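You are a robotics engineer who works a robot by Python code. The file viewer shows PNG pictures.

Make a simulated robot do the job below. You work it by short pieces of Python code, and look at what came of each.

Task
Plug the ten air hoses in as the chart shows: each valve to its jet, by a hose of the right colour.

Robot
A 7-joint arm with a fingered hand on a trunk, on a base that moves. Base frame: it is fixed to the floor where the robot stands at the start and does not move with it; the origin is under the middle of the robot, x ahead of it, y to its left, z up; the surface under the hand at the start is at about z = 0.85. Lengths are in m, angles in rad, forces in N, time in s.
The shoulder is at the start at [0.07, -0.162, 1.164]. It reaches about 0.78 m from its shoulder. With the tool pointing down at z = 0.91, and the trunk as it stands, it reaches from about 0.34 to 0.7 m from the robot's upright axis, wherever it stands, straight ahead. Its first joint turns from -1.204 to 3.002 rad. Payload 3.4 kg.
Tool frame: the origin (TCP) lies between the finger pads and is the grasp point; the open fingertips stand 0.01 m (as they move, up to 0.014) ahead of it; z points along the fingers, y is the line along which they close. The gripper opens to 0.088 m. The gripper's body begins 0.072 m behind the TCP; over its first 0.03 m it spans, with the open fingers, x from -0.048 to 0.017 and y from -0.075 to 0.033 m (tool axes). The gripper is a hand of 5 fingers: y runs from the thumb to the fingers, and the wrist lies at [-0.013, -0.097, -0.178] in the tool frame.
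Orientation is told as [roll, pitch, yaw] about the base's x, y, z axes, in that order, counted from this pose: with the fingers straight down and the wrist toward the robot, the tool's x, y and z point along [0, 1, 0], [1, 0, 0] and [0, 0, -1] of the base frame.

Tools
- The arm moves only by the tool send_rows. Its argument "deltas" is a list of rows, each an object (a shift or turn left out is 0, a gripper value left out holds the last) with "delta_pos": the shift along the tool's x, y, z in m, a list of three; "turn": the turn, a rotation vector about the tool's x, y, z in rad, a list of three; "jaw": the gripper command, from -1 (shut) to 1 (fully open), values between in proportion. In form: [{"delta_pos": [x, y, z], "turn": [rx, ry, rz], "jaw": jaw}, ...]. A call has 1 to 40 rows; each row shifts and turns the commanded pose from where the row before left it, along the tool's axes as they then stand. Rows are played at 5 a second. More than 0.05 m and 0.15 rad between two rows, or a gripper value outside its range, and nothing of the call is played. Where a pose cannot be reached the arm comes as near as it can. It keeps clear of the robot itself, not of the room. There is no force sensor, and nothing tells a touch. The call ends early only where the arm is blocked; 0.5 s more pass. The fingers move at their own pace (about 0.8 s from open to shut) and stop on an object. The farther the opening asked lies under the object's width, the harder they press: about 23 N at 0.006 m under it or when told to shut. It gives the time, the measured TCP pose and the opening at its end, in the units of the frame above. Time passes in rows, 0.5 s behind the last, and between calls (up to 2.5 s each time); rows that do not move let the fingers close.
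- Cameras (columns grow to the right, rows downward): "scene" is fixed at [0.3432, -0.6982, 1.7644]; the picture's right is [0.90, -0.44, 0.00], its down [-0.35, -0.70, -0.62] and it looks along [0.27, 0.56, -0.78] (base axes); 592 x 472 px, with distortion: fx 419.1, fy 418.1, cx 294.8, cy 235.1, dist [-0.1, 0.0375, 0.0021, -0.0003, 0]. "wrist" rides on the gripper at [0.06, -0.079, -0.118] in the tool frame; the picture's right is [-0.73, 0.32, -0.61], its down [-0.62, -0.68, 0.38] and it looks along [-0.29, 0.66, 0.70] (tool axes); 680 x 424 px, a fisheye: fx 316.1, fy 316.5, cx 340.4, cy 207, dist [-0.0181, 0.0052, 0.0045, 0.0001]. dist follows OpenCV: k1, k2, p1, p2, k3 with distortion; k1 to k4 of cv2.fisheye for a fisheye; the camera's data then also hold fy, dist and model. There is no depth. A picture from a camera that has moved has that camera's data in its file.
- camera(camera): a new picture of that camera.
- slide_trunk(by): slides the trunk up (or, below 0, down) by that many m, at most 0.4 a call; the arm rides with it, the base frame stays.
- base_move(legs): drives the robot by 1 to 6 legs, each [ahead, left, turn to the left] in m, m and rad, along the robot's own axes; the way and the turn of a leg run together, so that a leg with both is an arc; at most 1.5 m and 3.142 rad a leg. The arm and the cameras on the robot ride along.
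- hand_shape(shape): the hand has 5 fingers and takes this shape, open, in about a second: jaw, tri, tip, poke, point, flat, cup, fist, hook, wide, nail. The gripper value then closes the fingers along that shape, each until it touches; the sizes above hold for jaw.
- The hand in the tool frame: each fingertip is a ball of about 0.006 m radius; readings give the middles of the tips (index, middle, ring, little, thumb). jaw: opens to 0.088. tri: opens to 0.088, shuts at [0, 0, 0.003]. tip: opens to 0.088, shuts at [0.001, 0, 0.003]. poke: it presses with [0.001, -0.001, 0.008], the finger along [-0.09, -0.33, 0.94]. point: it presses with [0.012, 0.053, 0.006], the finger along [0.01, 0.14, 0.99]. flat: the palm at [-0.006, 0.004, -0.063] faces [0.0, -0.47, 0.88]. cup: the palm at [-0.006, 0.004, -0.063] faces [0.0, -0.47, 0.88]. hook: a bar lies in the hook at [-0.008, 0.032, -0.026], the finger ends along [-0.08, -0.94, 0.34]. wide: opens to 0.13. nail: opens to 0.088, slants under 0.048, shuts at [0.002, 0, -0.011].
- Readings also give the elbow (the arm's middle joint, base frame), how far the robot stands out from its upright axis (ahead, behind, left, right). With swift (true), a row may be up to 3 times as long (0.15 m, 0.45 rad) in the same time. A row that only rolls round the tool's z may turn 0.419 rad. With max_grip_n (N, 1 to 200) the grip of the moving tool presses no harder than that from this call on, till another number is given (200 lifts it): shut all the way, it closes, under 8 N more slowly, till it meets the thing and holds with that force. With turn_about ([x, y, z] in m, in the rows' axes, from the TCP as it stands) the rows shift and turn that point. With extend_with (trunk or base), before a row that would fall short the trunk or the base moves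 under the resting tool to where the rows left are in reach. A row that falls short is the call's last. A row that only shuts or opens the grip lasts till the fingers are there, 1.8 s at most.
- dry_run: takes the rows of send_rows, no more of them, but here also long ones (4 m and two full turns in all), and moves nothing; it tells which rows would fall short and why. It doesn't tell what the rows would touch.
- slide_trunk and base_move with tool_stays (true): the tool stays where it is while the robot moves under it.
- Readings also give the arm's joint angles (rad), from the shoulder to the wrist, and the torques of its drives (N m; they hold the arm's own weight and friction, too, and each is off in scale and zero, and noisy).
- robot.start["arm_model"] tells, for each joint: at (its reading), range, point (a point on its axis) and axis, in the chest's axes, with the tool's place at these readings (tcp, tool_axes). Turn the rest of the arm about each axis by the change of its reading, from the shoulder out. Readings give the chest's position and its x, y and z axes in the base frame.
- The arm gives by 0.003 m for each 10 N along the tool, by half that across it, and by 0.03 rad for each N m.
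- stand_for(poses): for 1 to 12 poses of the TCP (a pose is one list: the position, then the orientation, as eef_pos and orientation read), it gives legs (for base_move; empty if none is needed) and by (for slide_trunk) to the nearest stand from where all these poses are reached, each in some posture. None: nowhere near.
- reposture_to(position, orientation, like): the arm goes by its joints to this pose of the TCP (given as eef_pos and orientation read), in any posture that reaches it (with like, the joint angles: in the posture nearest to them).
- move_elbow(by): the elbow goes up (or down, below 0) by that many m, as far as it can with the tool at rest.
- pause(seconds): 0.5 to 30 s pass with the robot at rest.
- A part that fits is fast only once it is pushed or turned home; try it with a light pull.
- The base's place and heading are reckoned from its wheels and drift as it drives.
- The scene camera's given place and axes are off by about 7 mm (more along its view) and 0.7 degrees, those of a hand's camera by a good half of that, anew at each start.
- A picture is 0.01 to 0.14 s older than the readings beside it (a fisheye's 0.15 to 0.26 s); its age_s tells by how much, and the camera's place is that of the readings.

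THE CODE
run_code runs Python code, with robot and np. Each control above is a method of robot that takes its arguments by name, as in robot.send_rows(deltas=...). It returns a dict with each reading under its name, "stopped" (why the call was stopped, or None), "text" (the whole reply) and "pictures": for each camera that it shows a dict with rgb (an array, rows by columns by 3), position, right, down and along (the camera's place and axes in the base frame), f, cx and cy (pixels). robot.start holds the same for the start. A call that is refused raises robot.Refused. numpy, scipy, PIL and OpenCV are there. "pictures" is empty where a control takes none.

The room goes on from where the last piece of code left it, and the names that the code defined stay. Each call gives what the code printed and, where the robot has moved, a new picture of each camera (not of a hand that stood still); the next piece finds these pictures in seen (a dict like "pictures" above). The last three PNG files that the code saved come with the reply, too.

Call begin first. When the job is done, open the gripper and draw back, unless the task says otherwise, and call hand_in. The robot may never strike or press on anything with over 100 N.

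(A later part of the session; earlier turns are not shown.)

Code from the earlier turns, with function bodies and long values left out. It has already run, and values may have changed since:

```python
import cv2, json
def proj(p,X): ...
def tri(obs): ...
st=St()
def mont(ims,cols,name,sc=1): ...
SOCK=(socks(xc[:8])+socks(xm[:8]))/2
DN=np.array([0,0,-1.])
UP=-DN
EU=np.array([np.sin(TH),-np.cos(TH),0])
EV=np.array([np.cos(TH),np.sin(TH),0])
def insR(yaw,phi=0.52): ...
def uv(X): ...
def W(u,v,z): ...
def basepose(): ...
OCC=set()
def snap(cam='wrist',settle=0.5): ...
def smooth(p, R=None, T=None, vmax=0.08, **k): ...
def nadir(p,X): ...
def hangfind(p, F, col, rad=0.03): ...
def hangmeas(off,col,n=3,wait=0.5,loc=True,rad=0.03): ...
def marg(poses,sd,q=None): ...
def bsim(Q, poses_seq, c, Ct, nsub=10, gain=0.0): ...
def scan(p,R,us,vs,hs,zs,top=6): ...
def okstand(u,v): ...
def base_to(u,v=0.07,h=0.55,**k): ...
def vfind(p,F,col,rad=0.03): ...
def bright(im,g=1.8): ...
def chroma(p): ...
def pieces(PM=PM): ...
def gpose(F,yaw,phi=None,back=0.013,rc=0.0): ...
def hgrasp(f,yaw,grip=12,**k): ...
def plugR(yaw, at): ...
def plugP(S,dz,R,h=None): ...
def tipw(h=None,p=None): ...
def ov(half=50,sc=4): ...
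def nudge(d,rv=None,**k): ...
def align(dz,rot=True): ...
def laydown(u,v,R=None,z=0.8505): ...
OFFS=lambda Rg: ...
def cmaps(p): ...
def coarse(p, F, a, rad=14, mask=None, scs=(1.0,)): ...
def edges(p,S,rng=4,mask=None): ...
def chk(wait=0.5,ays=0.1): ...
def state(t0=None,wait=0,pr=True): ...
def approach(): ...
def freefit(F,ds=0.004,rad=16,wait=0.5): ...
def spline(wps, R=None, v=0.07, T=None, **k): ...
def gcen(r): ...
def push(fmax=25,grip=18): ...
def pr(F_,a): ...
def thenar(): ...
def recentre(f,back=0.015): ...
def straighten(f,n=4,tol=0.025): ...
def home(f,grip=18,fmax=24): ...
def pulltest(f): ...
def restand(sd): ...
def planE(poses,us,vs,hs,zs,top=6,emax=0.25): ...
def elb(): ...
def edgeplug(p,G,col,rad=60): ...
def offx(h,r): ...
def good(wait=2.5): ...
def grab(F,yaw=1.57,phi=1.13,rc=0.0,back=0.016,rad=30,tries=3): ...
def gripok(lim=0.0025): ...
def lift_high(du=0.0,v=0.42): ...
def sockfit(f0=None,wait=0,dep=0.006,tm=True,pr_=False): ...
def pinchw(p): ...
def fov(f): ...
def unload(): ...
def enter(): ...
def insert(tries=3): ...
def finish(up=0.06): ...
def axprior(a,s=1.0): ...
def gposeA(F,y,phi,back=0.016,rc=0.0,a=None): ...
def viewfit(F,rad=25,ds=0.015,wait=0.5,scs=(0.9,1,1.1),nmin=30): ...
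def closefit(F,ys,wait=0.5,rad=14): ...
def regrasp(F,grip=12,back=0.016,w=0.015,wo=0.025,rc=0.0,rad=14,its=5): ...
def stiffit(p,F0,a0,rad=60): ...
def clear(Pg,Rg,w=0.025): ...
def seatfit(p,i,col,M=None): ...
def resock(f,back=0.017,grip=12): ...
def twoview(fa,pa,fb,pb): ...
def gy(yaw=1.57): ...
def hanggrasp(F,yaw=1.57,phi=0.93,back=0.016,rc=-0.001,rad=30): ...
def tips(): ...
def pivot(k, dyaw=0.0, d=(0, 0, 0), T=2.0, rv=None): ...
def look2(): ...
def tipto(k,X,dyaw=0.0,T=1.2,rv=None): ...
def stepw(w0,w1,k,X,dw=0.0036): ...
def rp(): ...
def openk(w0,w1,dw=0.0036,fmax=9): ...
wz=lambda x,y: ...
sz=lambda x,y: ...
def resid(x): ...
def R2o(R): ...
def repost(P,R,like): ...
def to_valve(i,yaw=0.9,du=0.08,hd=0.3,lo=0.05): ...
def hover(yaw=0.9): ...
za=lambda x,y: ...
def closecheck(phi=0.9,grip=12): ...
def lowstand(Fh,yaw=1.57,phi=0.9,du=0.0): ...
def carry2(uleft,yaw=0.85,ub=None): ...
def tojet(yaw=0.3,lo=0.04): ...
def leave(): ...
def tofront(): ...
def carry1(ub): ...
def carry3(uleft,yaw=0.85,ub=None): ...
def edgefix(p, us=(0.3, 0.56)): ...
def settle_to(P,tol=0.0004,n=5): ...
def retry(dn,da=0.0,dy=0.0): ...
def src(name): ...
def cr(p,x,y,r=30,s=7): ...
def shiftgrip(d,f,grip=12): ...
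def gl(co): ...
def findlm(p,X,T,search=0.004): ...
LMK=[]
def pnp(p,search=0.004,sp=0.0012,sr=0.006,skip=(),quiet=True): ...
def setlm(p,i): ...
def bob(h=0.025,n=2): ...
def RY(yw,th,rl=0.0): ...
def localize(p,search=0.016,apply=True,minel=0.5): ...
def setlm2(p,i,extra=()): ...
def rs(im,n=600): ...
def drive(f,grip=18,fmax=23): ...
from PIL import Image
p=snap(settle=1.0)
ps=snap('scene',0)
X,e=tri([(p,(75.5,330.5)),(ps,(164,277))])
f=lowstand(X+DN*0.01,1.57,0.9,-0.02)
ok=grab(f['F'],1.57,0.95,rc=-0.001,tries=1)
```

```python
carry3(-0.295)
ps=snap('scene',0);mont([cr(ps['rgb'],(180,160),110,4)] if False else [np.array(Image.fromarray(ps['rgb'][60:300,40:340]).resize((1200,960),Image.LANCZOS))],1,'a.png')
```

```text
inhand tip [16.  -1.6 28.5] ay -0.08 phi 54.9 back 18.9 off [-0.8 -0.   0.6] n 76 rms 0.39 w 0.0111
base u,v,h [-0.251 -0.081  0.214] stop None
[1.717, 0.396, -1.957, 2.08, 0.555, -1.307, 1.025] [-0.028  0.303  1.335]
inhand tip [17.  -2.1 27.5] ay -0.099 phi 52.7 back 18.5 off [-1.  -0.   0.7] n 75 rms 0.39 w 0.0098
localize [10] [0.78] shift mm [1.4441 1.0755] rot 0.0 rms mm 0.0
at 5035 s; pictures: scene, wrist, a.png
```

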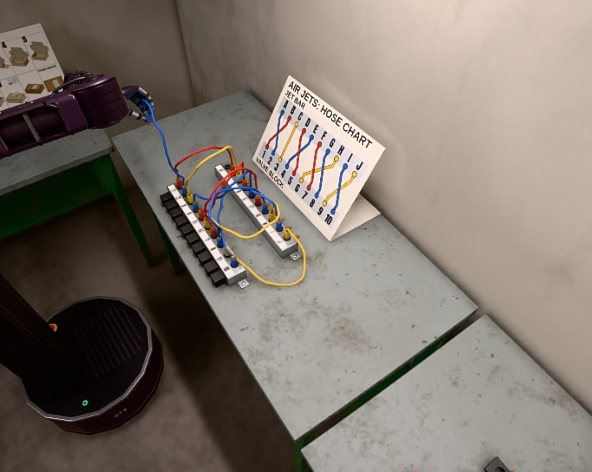

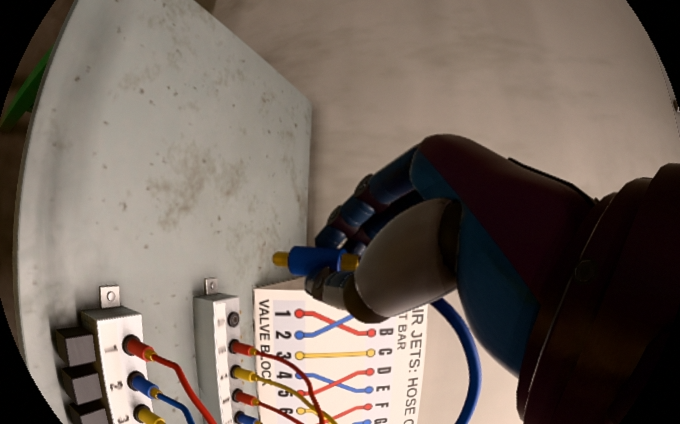

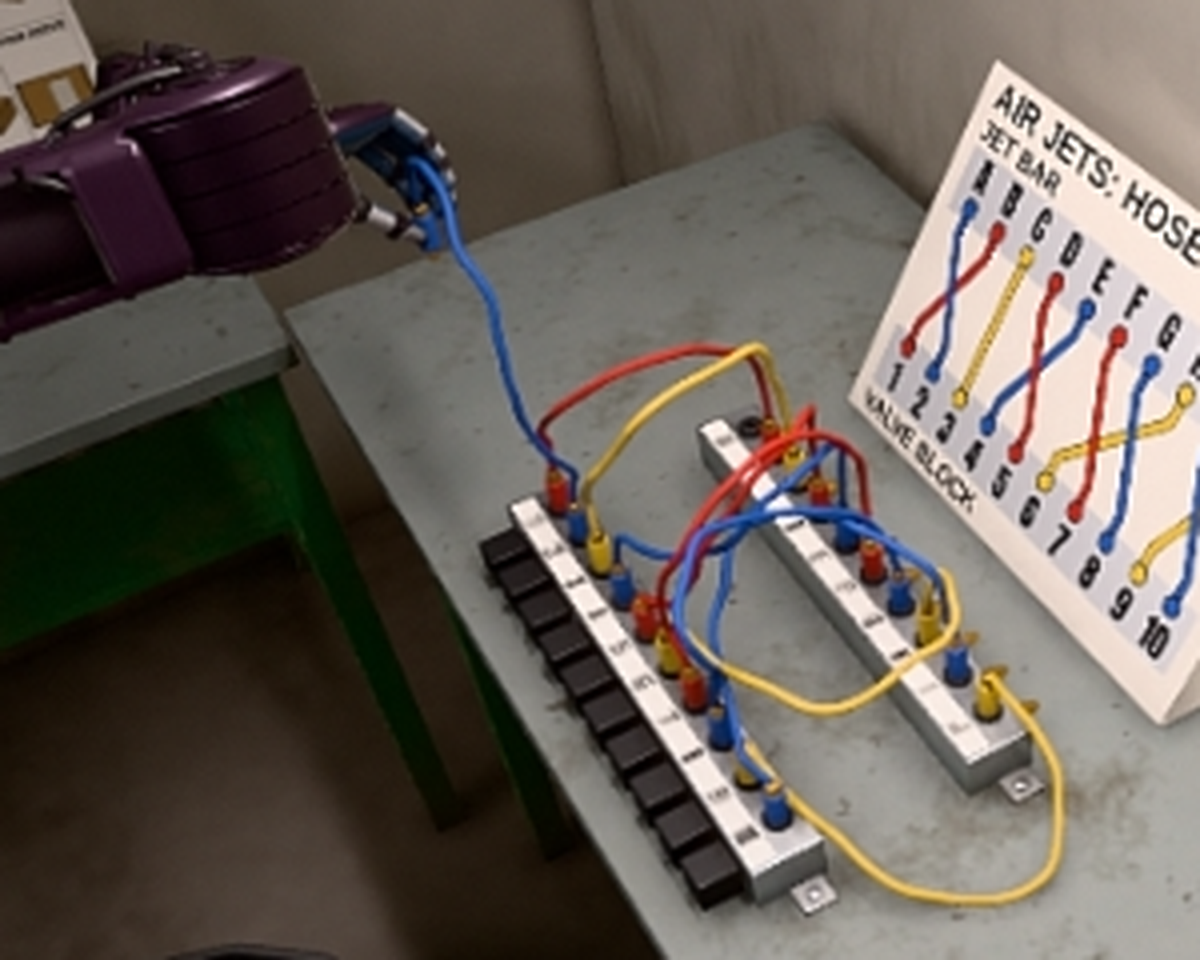

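```python
tojet(0.3);hover(0.3);state(wait=0.5);setlm2(st.hp,10);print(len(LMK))
print(src('setlm2'))
```

```text
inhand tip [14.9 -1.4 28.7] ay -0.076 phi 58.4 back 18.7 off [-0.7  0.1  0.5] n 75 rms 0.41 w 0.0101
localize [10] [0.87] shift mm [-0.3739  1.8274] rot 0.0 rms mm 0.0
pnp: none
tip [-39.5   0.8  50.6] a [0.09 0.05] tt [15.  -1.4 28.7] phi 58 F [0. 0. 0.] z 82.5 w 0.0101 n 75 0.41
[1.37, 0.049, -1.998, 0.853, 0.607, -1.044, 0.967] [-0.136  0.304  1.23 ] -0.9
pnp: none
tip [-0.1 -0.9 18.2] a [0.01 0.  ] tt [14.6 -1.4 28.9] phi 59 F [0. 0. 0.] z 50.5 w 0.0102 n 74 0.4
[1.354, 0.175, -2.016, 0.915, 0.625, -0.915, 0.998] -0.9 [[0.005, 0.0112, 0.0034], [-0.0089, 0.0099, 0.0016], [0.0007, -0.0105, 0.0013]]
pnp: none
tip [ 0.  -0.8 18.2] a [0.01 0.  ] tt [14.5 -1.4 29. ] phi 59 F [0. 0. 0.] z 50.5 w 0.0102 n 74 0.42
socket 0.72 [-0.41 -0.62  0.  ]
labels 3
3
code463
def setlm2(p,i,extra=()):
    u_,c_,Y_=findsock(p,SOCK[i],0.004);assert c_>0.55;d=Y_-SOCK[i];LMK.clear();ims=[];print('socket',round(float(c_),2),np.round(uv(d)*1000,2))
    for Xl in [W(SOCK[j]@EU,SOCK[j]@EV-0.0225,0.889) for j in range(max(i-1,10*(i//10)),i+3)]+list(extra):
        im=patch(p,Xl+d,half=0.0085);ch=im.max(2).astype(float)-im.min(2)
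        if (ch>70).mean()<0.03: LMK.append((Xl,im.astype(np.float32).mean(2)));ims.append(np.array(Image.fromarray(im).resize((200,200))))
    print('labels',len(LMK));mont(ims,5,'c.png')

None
at 5044 s; pictures: scene, wrist, a.png, c.png
```

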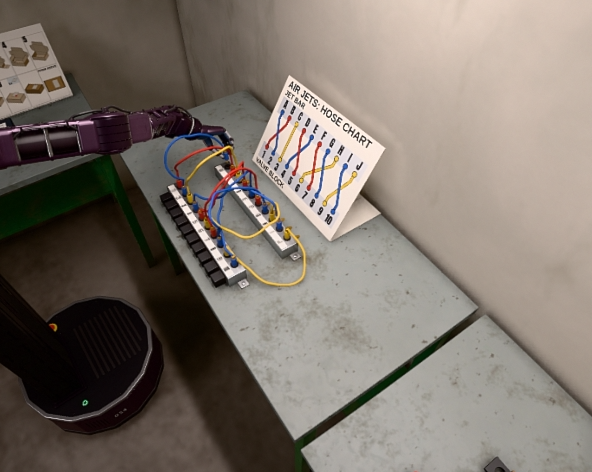

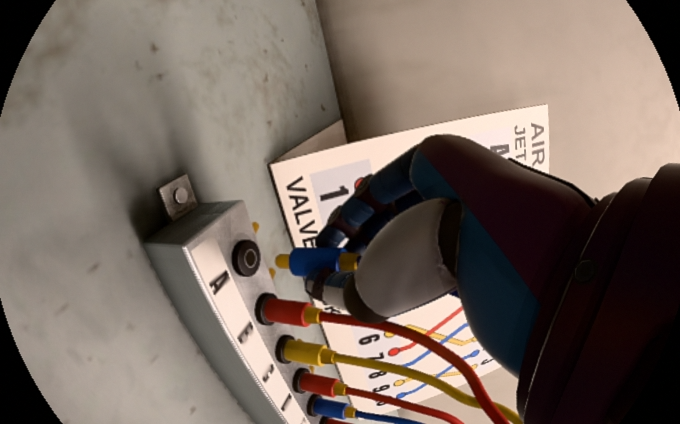

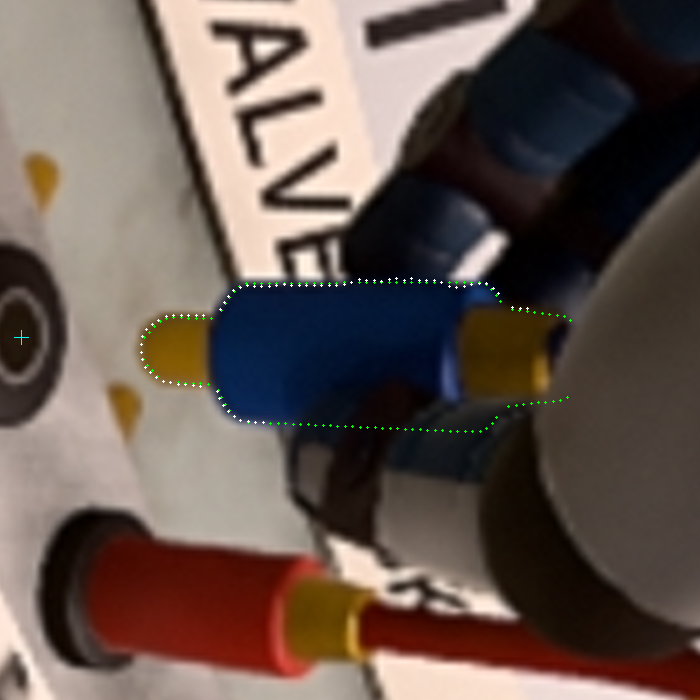

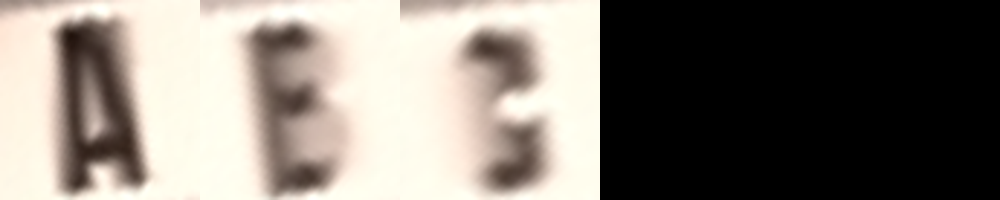

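```python
del LMK[2:]
state(wait=0.5)
ok=insert();print(ok)
```

```text
tip [ 0.2 -0.5 18.5] a [ 0.01 -0.  ] tt [14.6 -1.5 28.9] phi 59 F [0. 0. 0.] z 50.7 w 0.0102 n 74 0.44
tip [-0.   1.2  5.9] a [-0.01 -0.01] tt [14.8 -1.5 28.7] phi 58 F [0. 0. 0.] z 38.1 w 0.0102 n 75 0.4
tip [ 0.3 -0.5  3.6] a [-0.01 -0.  ] tt [14.8 -1.7 28.6] phi 58 F [0. 0. 0.] z 35.7 w 0.0102 n 73 0.45
tip [-0.4 -1.4  2.8] a [-0.01 -0.02] tt [15.1 -2.  28.3] phi 57 F [0. 0. 0.] z 34.8 w 0.0102 n 72 0.52
tip [-0.5  0.5  3.2] a [0. 0.] tt [14.7 -1.6 28.7] phi 58 F [0. 0. 0.] z 35.3 w 0.0102 n 74 0.42
in dep/dz/F -0.4/-1.1/0.5 2.1/0.4/-0.1 2.3/1.1/2.1 3.5/2.6/3.7 5.3/3.9/3.9 5.5/4.5/5.0 tip [ 3.5  4.6 -5.5]
home dep/F/zp/tilt/e/dy 6.7/7/24.8/0.04/0.2/1.2 7.3/9/24.3/0.05/0.4/2.5 7.8/11/23.5/0.05/1.0/2.5 8.6/13/22.9/0.05/1.0/2.5 9.0/14/22.4/0.02/0.2/1.9 12.1/11/18.9/0.01/0.6/0.9 12.8/14/18.1/0.01/0.4/1.4 12.9/17/17.6/0.01/0.5/1.4
True
at 5060 s; pictures: scene, wrist, a.png
```

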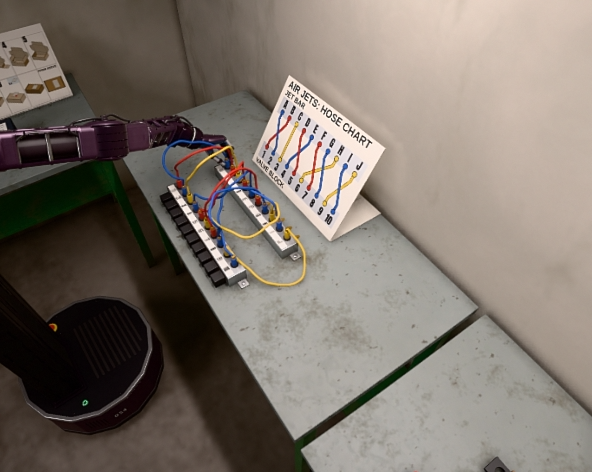

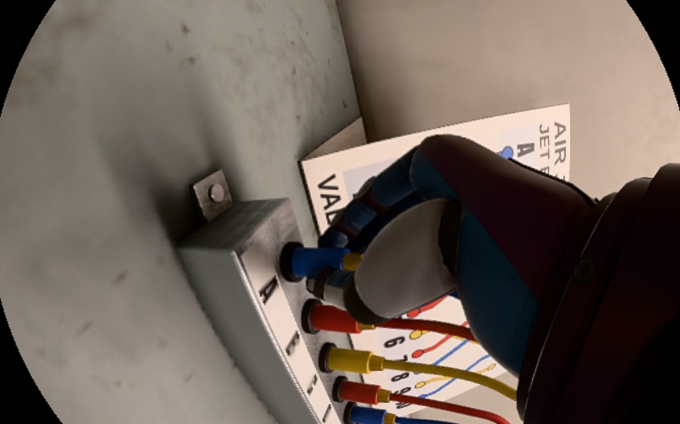

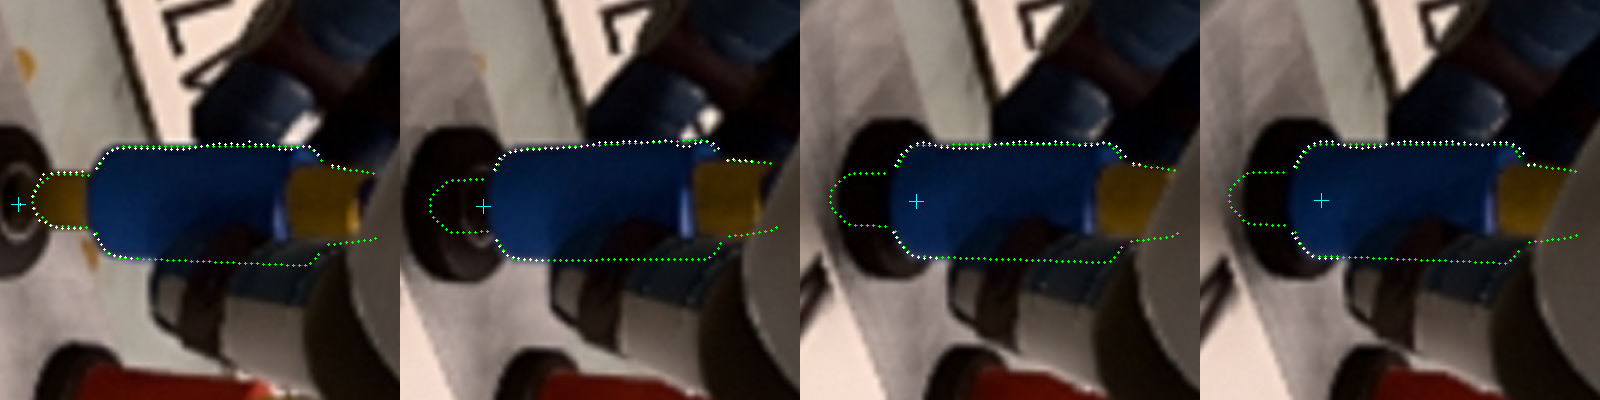

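```python
finish(0.022);print(sorted(OCC))
```

```text
pull -5.2 N, depth 12.8 -> 12.9
dep 13.1 axis [-0.052 -0.009] n 84 0.34 tcp [-1.1 -1.9 40.1]
[0, 1, 2, 3, 4, 5, 6, 7, 8, 9, 10, 11, 12, 13, 14, 15, 16, 17, 18, 19]
at 5067 s; pictures: scene, wrist, b.png
```

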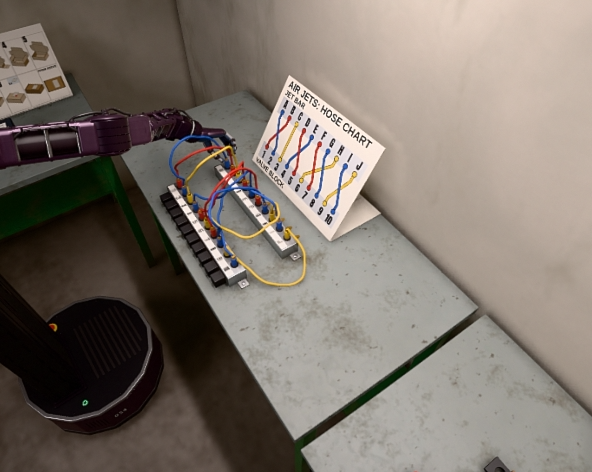

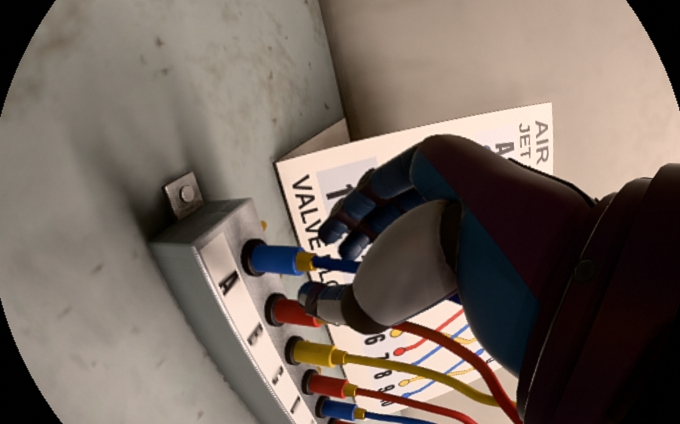

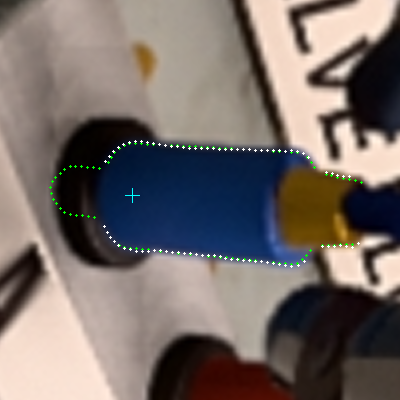

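```python
p=leave();print(uv(st.p))
print(src('seatfit'))
Image.fromarray(p['rgb']).resize((1360,848),Image.LANCZOS).save('a.png')
ps=snap('scene',0);Image.fromarray(ps['rgb'][80:310,110:390]).resize((1400,1150),Image.LANCZOS).save('b.png')
```

```text
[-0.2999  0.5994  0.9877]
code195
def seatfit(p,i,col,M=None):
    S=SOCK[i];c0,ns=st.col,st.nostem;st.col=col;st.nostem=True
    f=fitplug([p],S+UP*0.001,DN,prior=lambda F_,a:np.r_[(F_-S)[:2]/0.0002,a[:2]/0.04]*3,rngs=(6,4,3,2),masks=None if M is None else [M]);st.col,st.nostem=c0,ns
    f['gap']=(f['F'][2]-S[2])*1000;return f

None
at 5072 s; pictures: scene, wrist, a.png, b.png
```

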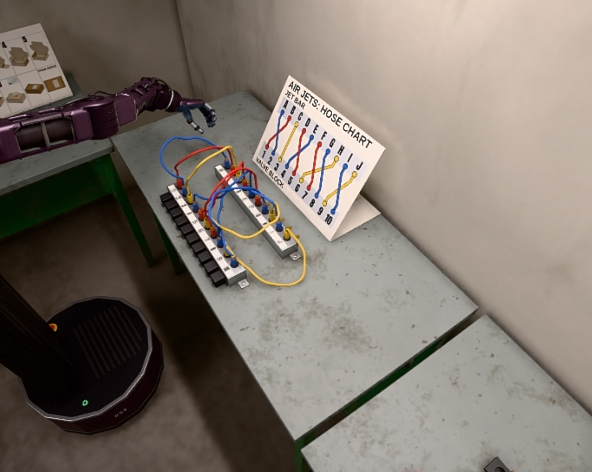

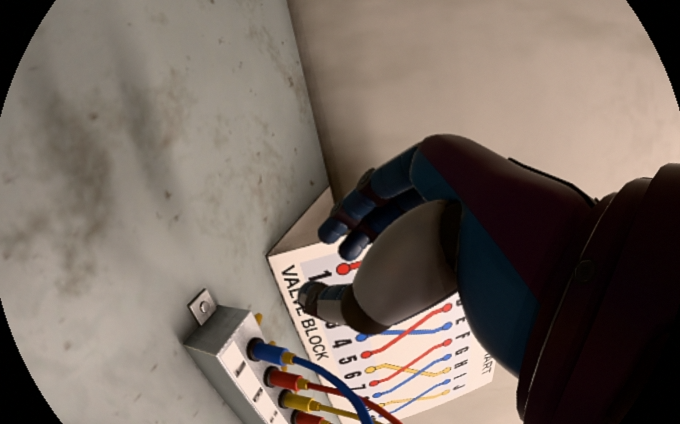

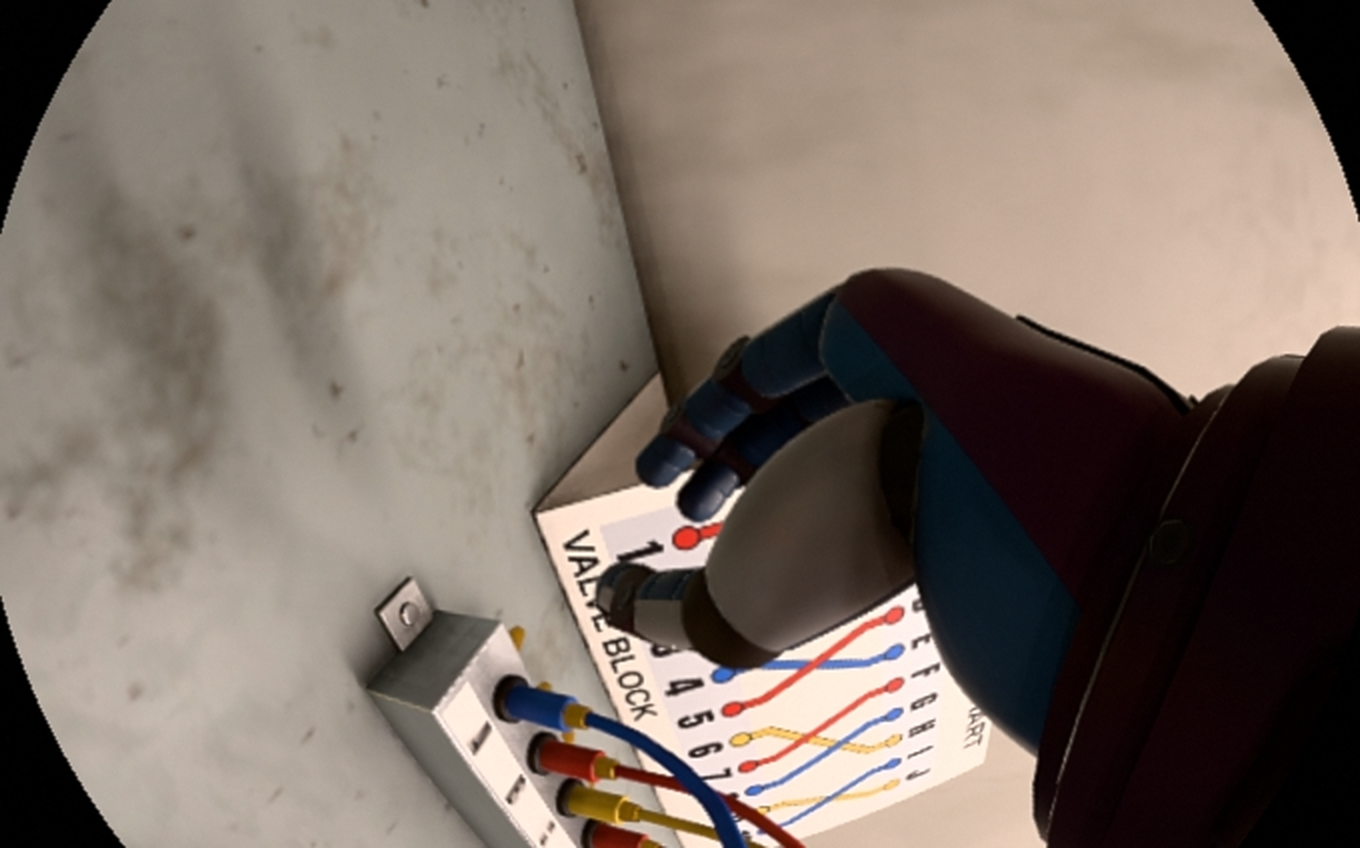

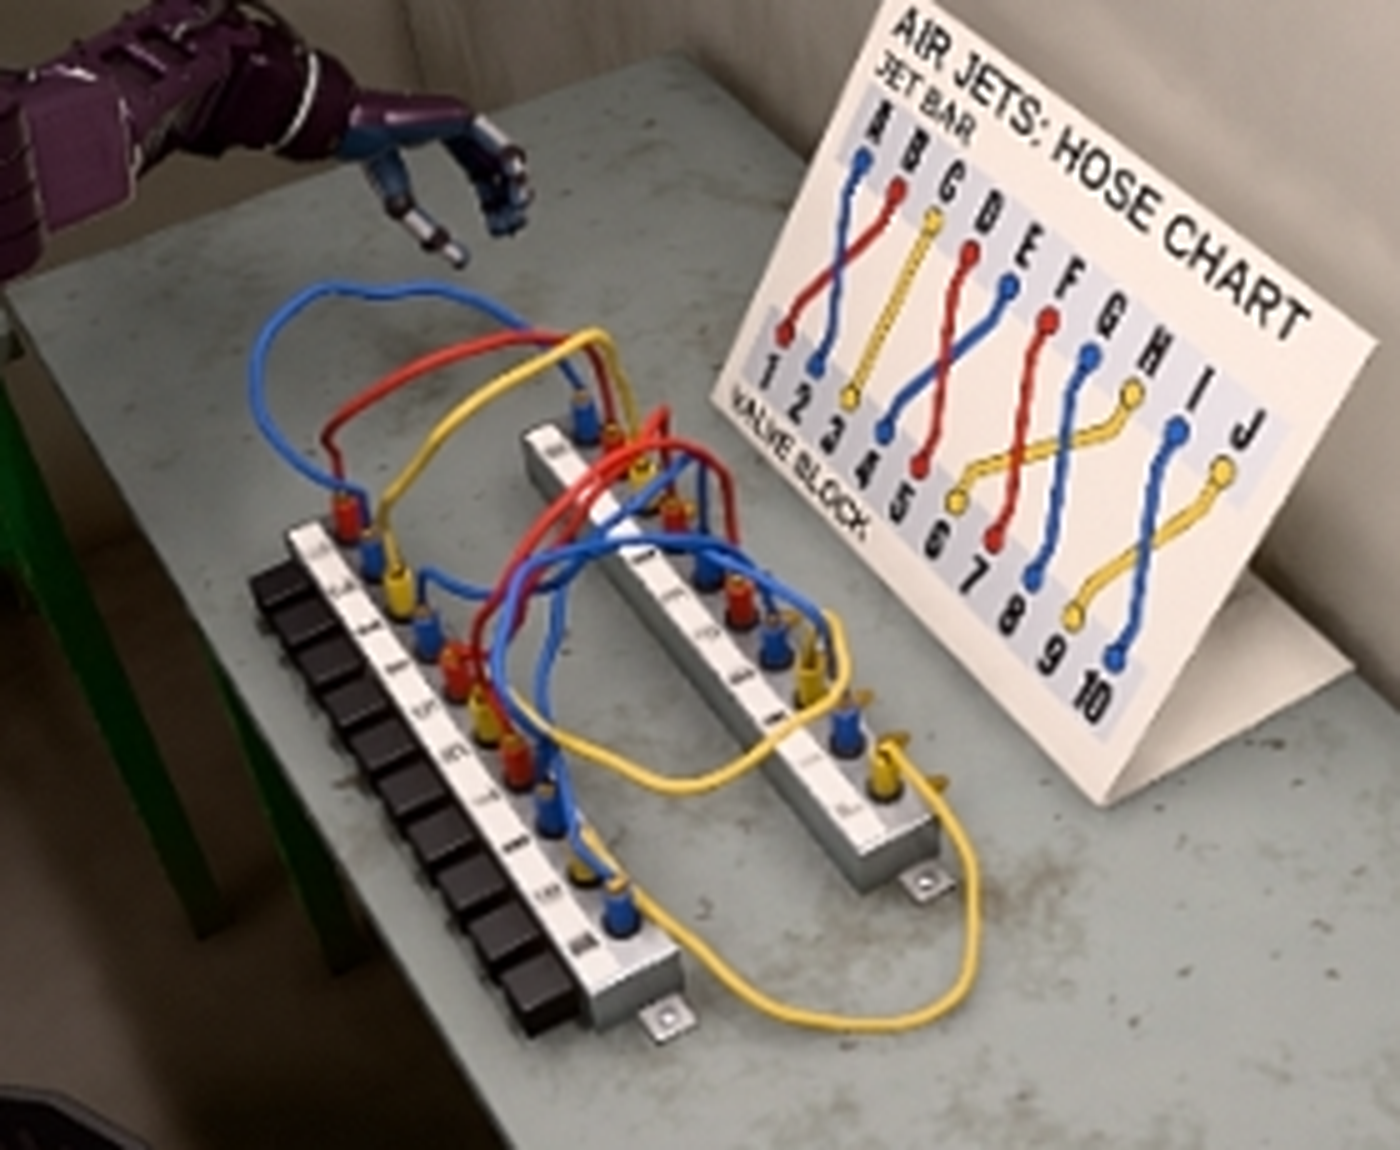

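```python
spline([st.p-EU*0.04+UP*0.06,st.p-EU*0.06+UP*0.14-EV*0.04],T=3)
b,th=basepose();base_to(b@EU,-0.2,th)
smooth(W(-0.36,0.26,1.10),insR(0.9,1.0),T=3)
p=snap(settle=0.5);print(uv(st.p),elb())
print(src('base_to'));print(src('insR'));print(src('localize'))
```

```text
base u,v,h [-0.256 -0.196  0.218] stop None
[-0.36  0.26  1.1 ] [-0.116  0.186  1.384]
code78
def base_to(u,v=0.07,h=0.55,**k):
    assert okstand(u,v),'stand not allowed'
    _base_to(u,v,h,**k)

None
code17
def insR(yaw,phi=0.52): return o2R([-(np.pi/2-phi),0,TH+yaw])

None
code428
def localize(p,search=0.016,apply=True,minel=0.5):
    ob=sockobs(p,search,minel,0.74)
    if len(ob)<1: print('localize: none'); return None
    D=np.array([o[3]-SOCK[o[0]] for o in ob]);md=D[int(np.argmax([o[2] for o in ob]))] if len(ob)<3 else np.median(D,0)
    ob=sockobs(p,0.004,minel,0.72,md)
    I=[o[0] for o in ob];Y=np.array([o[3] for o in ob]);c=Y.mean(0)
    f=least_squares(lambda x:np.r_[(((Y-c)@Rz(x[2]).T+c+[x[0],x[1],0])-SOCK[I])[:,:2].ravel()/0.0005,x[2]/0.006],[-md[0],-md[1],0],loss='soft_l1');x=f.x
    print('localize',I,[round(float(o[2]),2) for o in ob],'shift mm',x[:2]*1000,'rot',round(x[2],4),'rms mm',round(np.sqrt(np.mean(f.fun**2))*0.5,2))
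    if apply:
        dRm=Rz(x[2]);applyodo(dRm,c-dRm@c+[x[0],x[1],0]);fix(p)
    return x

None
at 5081 s; pictures: scene, wrist
```

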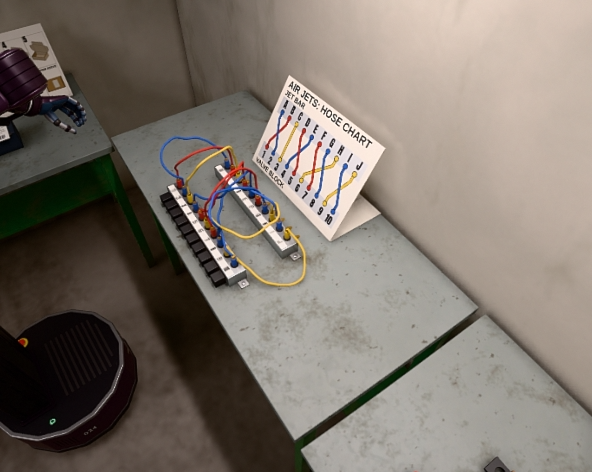

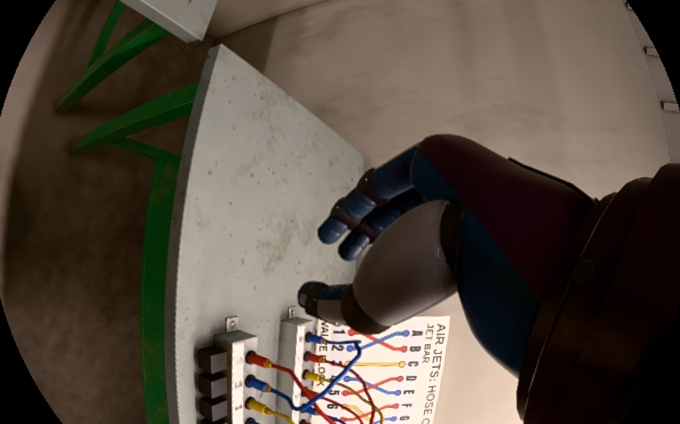

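```python
INS=[]
for ub,ut in [(-0.13,-0.14),(0.0,0.0),(0.13,0.14)]:
    base_to(ub,-0.2,0.2)
    smooth(W(ut,0.30,1.03),insR(0.9,0.75),T=2.5)
    INS.append(snap(settle=0.7));print(uv(st.p),uv(INS[-1]['position']))
ims=[np.ascontiguousarray(np.rot90(q['rgb'][:,120:460],1)) for q in INS]
Image.fromarray(np.concatenate(ims,1)).resize((424*3*3//2,340*3//2),Image.LANCZOS).save('a.png')
```

```text
base u,v,h [-0.129 -0.2    0.219] stop None
[-0.14  0.3   1.03] [-0.1548  0.1553  1.0673]
base u,v,h [ 0.003 -0.199  0.215] stop None
[0.   0.3  1.03] [-0.0161  0.1551  1.0666]
base u,v,h [ 0.125 -0.201  0.212] stop None
[0.14 0.3  1.03] [0.1223 0.1546 1.067 ]
at 5097 s; pictures: scene, wrist, a.png
```

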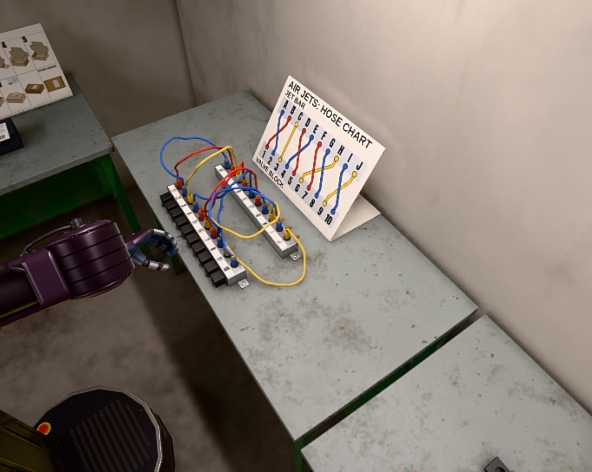

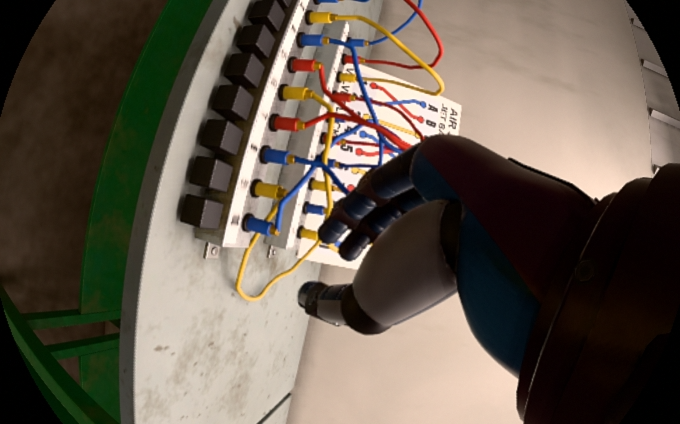

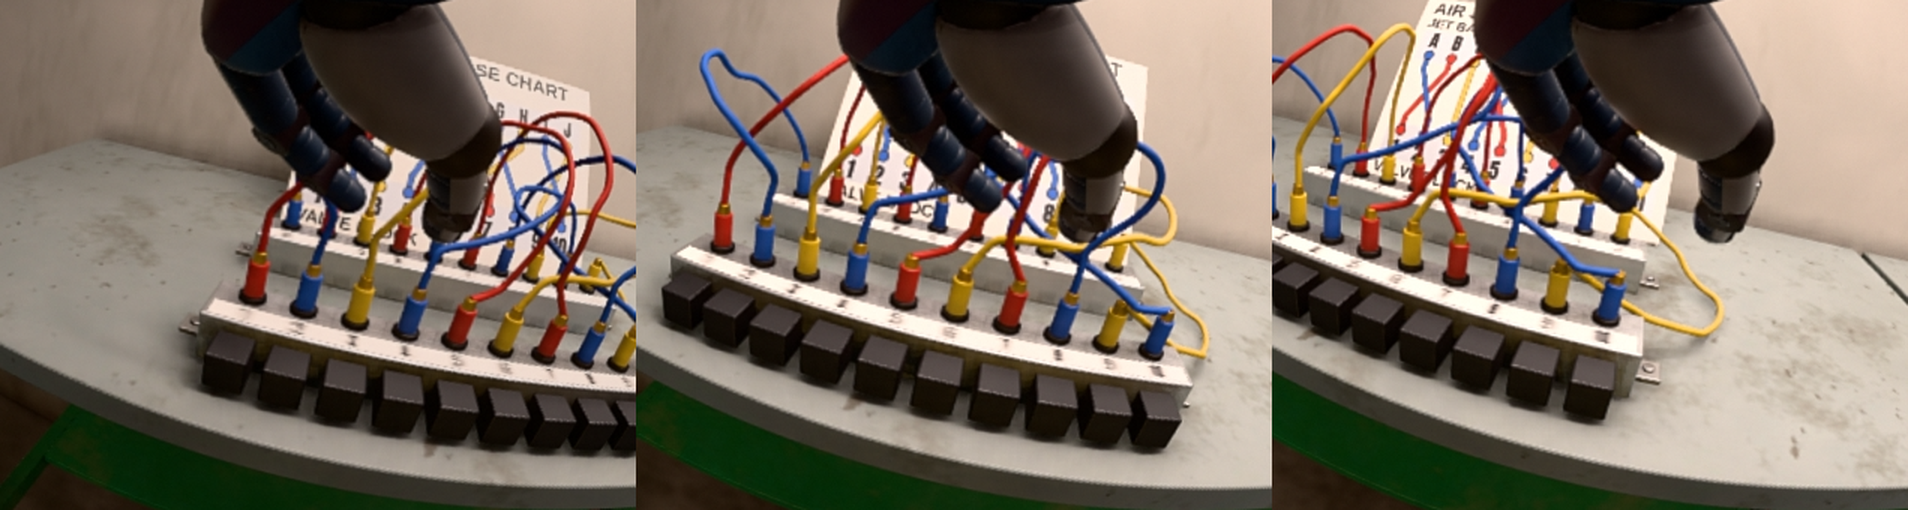

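```python
smooth(W(0.16,0.33,1.13),insR(0.9,0.75),T=2.5);INS.append(snap(settle=0.7))
smooth(W(0.26,0.36,1.10),insR(1.0,0.70),T=2.5);INS.append(snap(settle=0.7))
def crop(q,i,h=20,k=7):
    c=proj(q,SOCK[i]+UP*0.012)[0];M=np.float32([[k,0,-k*(c[0]-h*1.3)],[0,k,-k*(c[1]-h*0.65)]])
    im=cv2.warpAffine(q['rgb'],M,(int(2*h*1.3*k),int(2*h*0.65*k)),flags=cv2.INTER_CUBIC);return np.ascontiguousarray(np.rot90(im,1))
import cv2
row=[crop(INS[0 if i<4 else 1 if i<7 else 2],i) for i in range(10)]
Image.fromarray(np.concatenate(row,1)).save('a.png')
ims=[np.ascontiguousarray(np.rot90(q['rgb'][:,120:460],1)) for q in INS[3:]]
Image.fromarray(np.concatenate(ims,1)).resize((424*2*2,340*2),Image.LANCZOS).save('b.png')
```

```text
at 5104 s; pictures: scene, wrist, a.png, b.png
```

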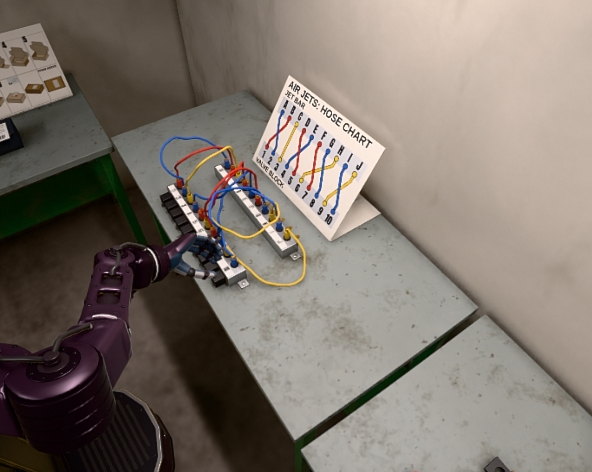

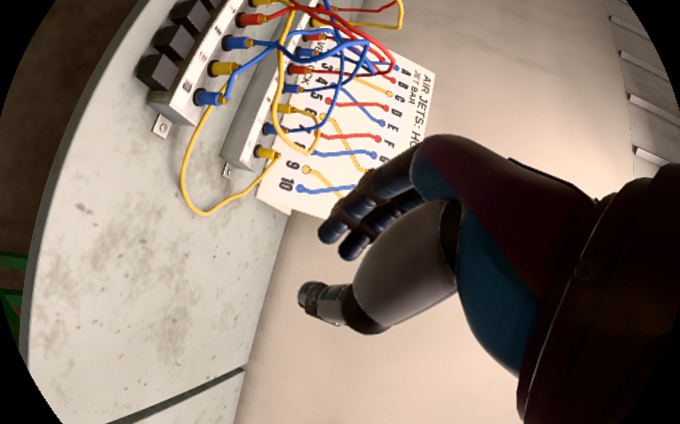

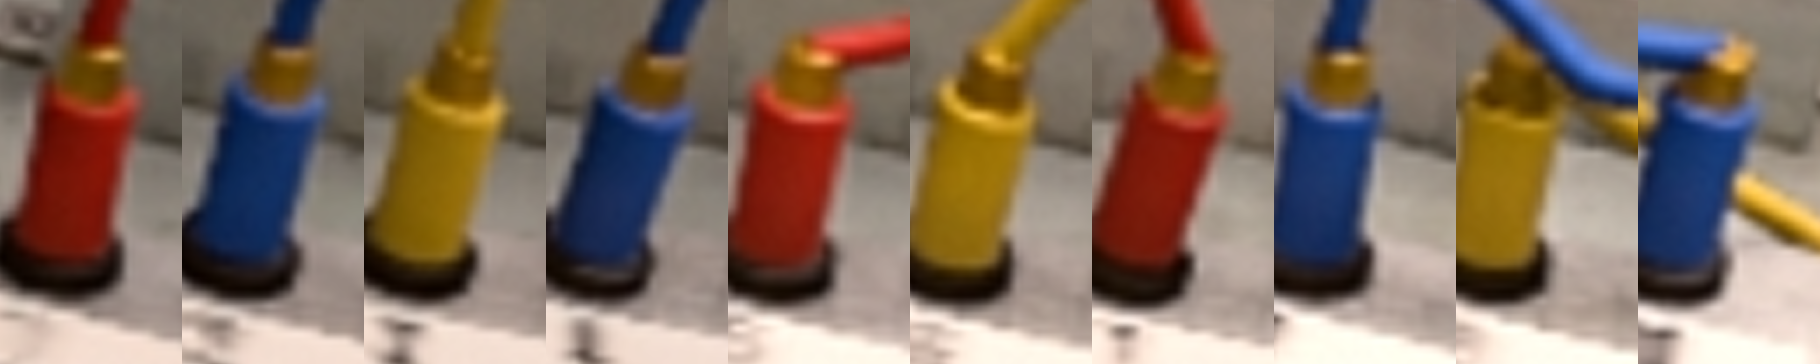

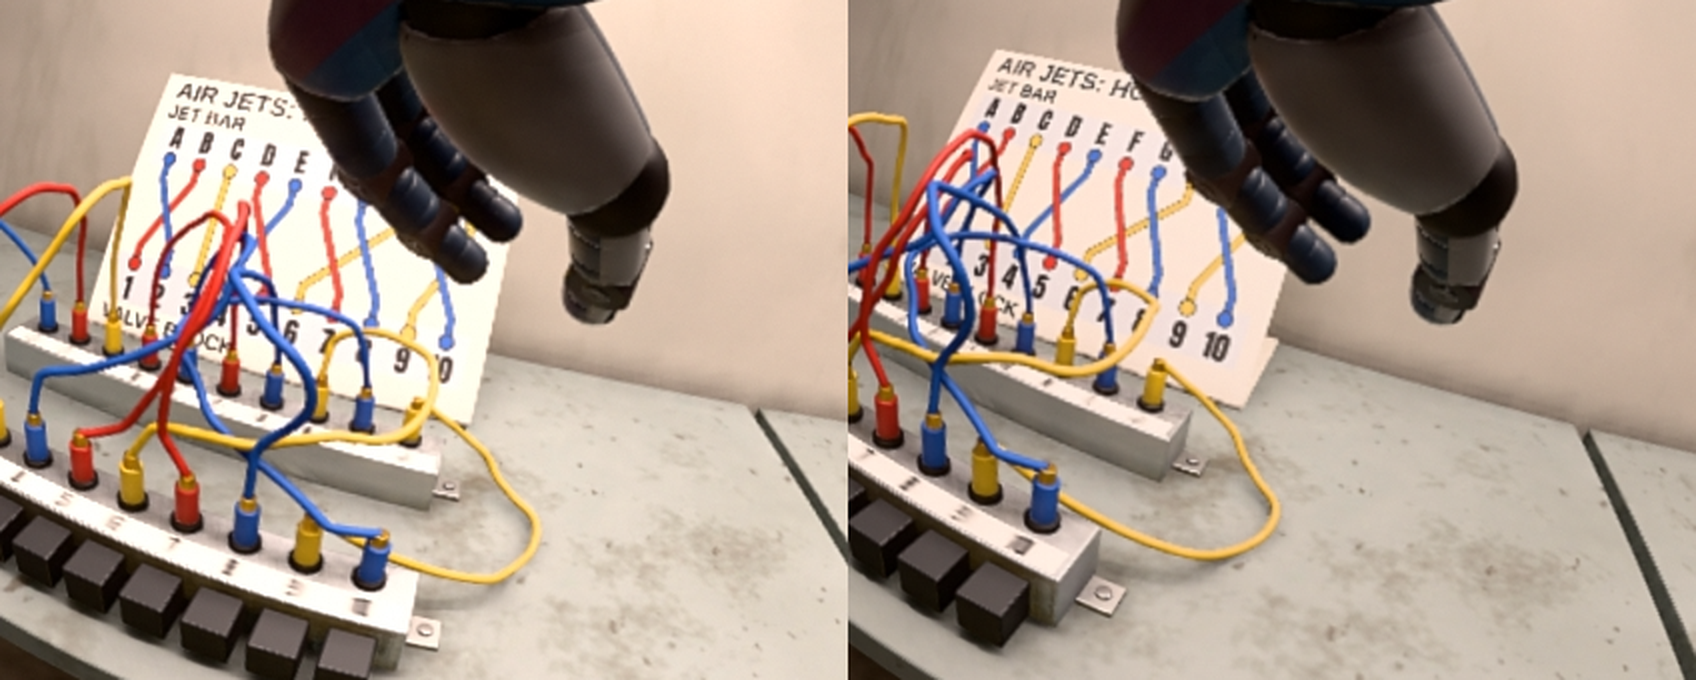

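```python
rows=[]
for q in [INS[1],INS[2],INS[3],INS[4]]:
    rows.append(np.concatenate([crop(q,i,h=17,k=7) for i in range(10,20)],1))
Image.fromarray(np.concatenate(rows,0)).save('a.png')
```

```text
at 5104 s; pictures: a.png
```

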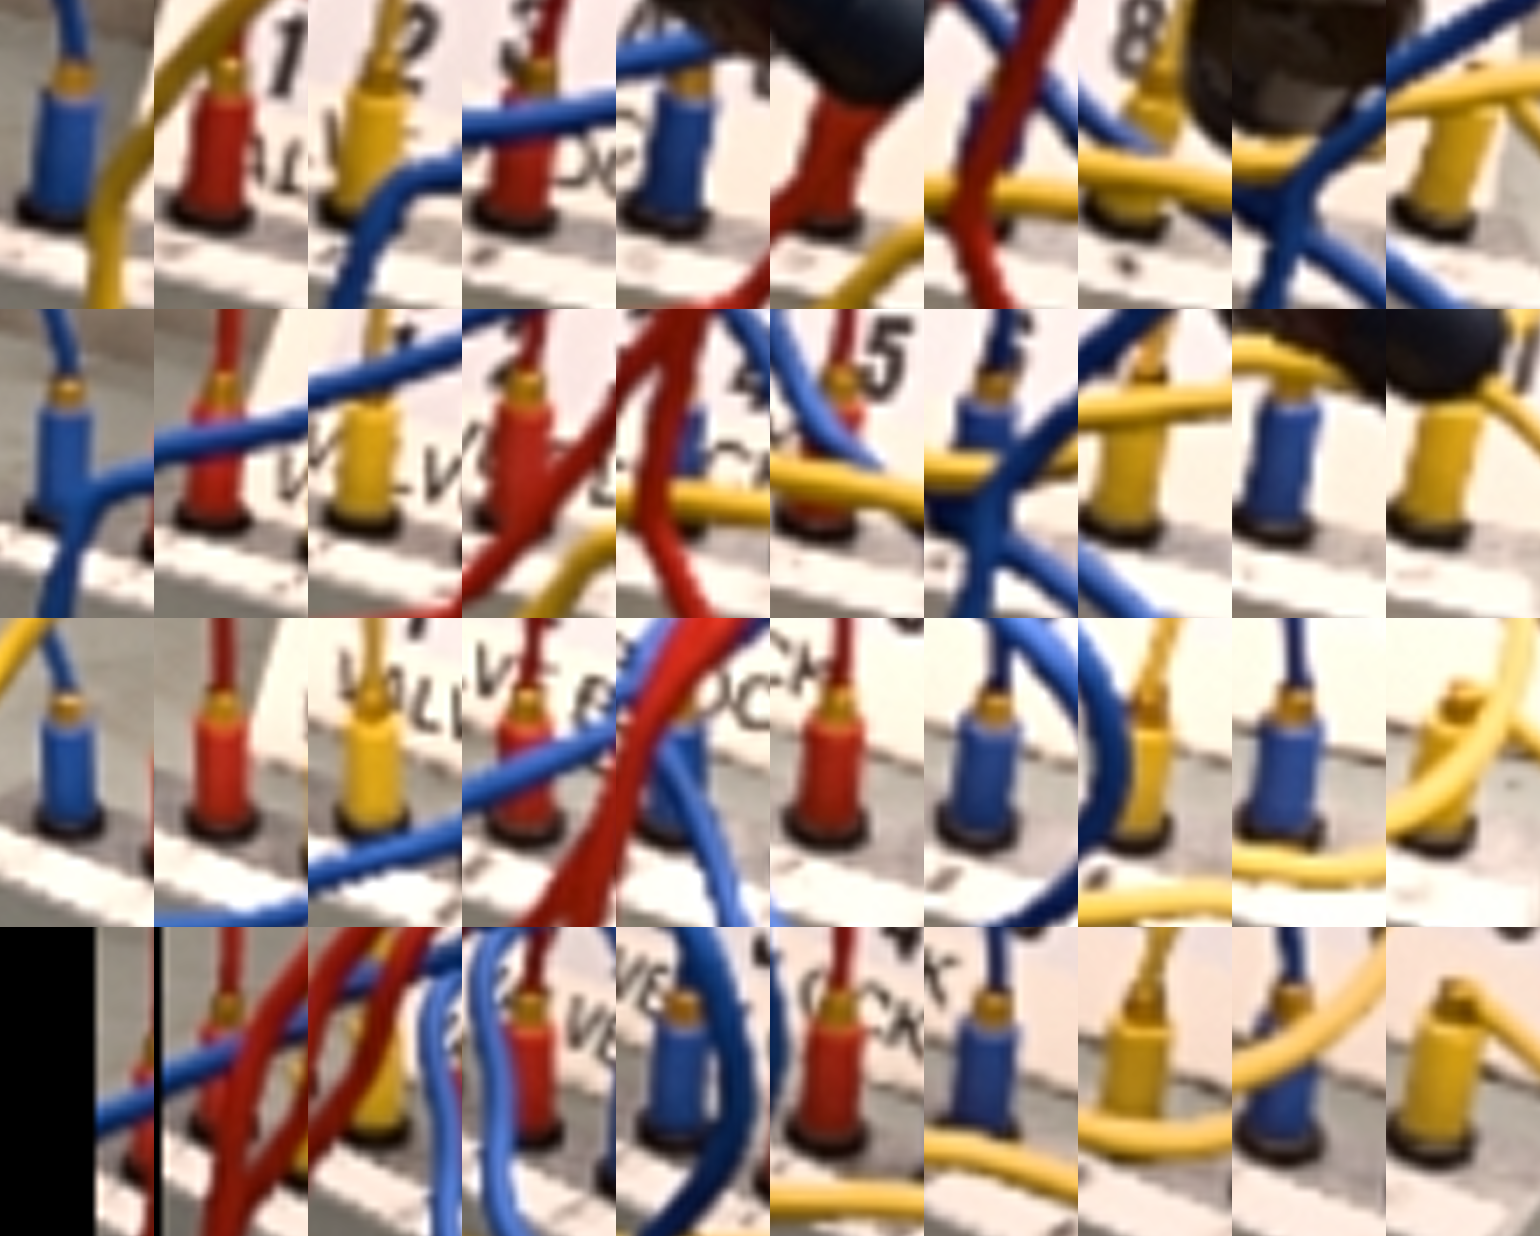

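```python
base_to(0.27,-0.2,0.2)
smooth(W(0.30,0.40,1.10),insR(1.45,0.7),T=3);INS.append(snap(settle=0.7));print(uv(st.p),st.r['joint angles'])
smooth(W(0.26,0.40,1.20),insR(1.45,0.55),T=3);INS.append(snap(settle=0.7));print(uv(st.p),st.r['joint angles'])
ims=[np.ascontiguousarray(np.rot90(q['rgb'][:,120:460],1)) for q in INS[5:]]
Image.fromarray(np.concatenate(ims,1)).resize((424*2*2,340*2),Image.LANCZOS).save('b.png')
```

```text
base u,v,h [ 0.264 -0.199  0.222] stop None
[0.3 0.4 1.1] [1.768, 0.709, -2.157, 1.855, 0.281, -0.461, 0.466]
[0.26 0.4  1.2 ] [1.99, 0.616, -2.154, 1.946, 0.382, -0.604, 0.468]
at 5114 s; pictures: scene, wrist, b.png
```

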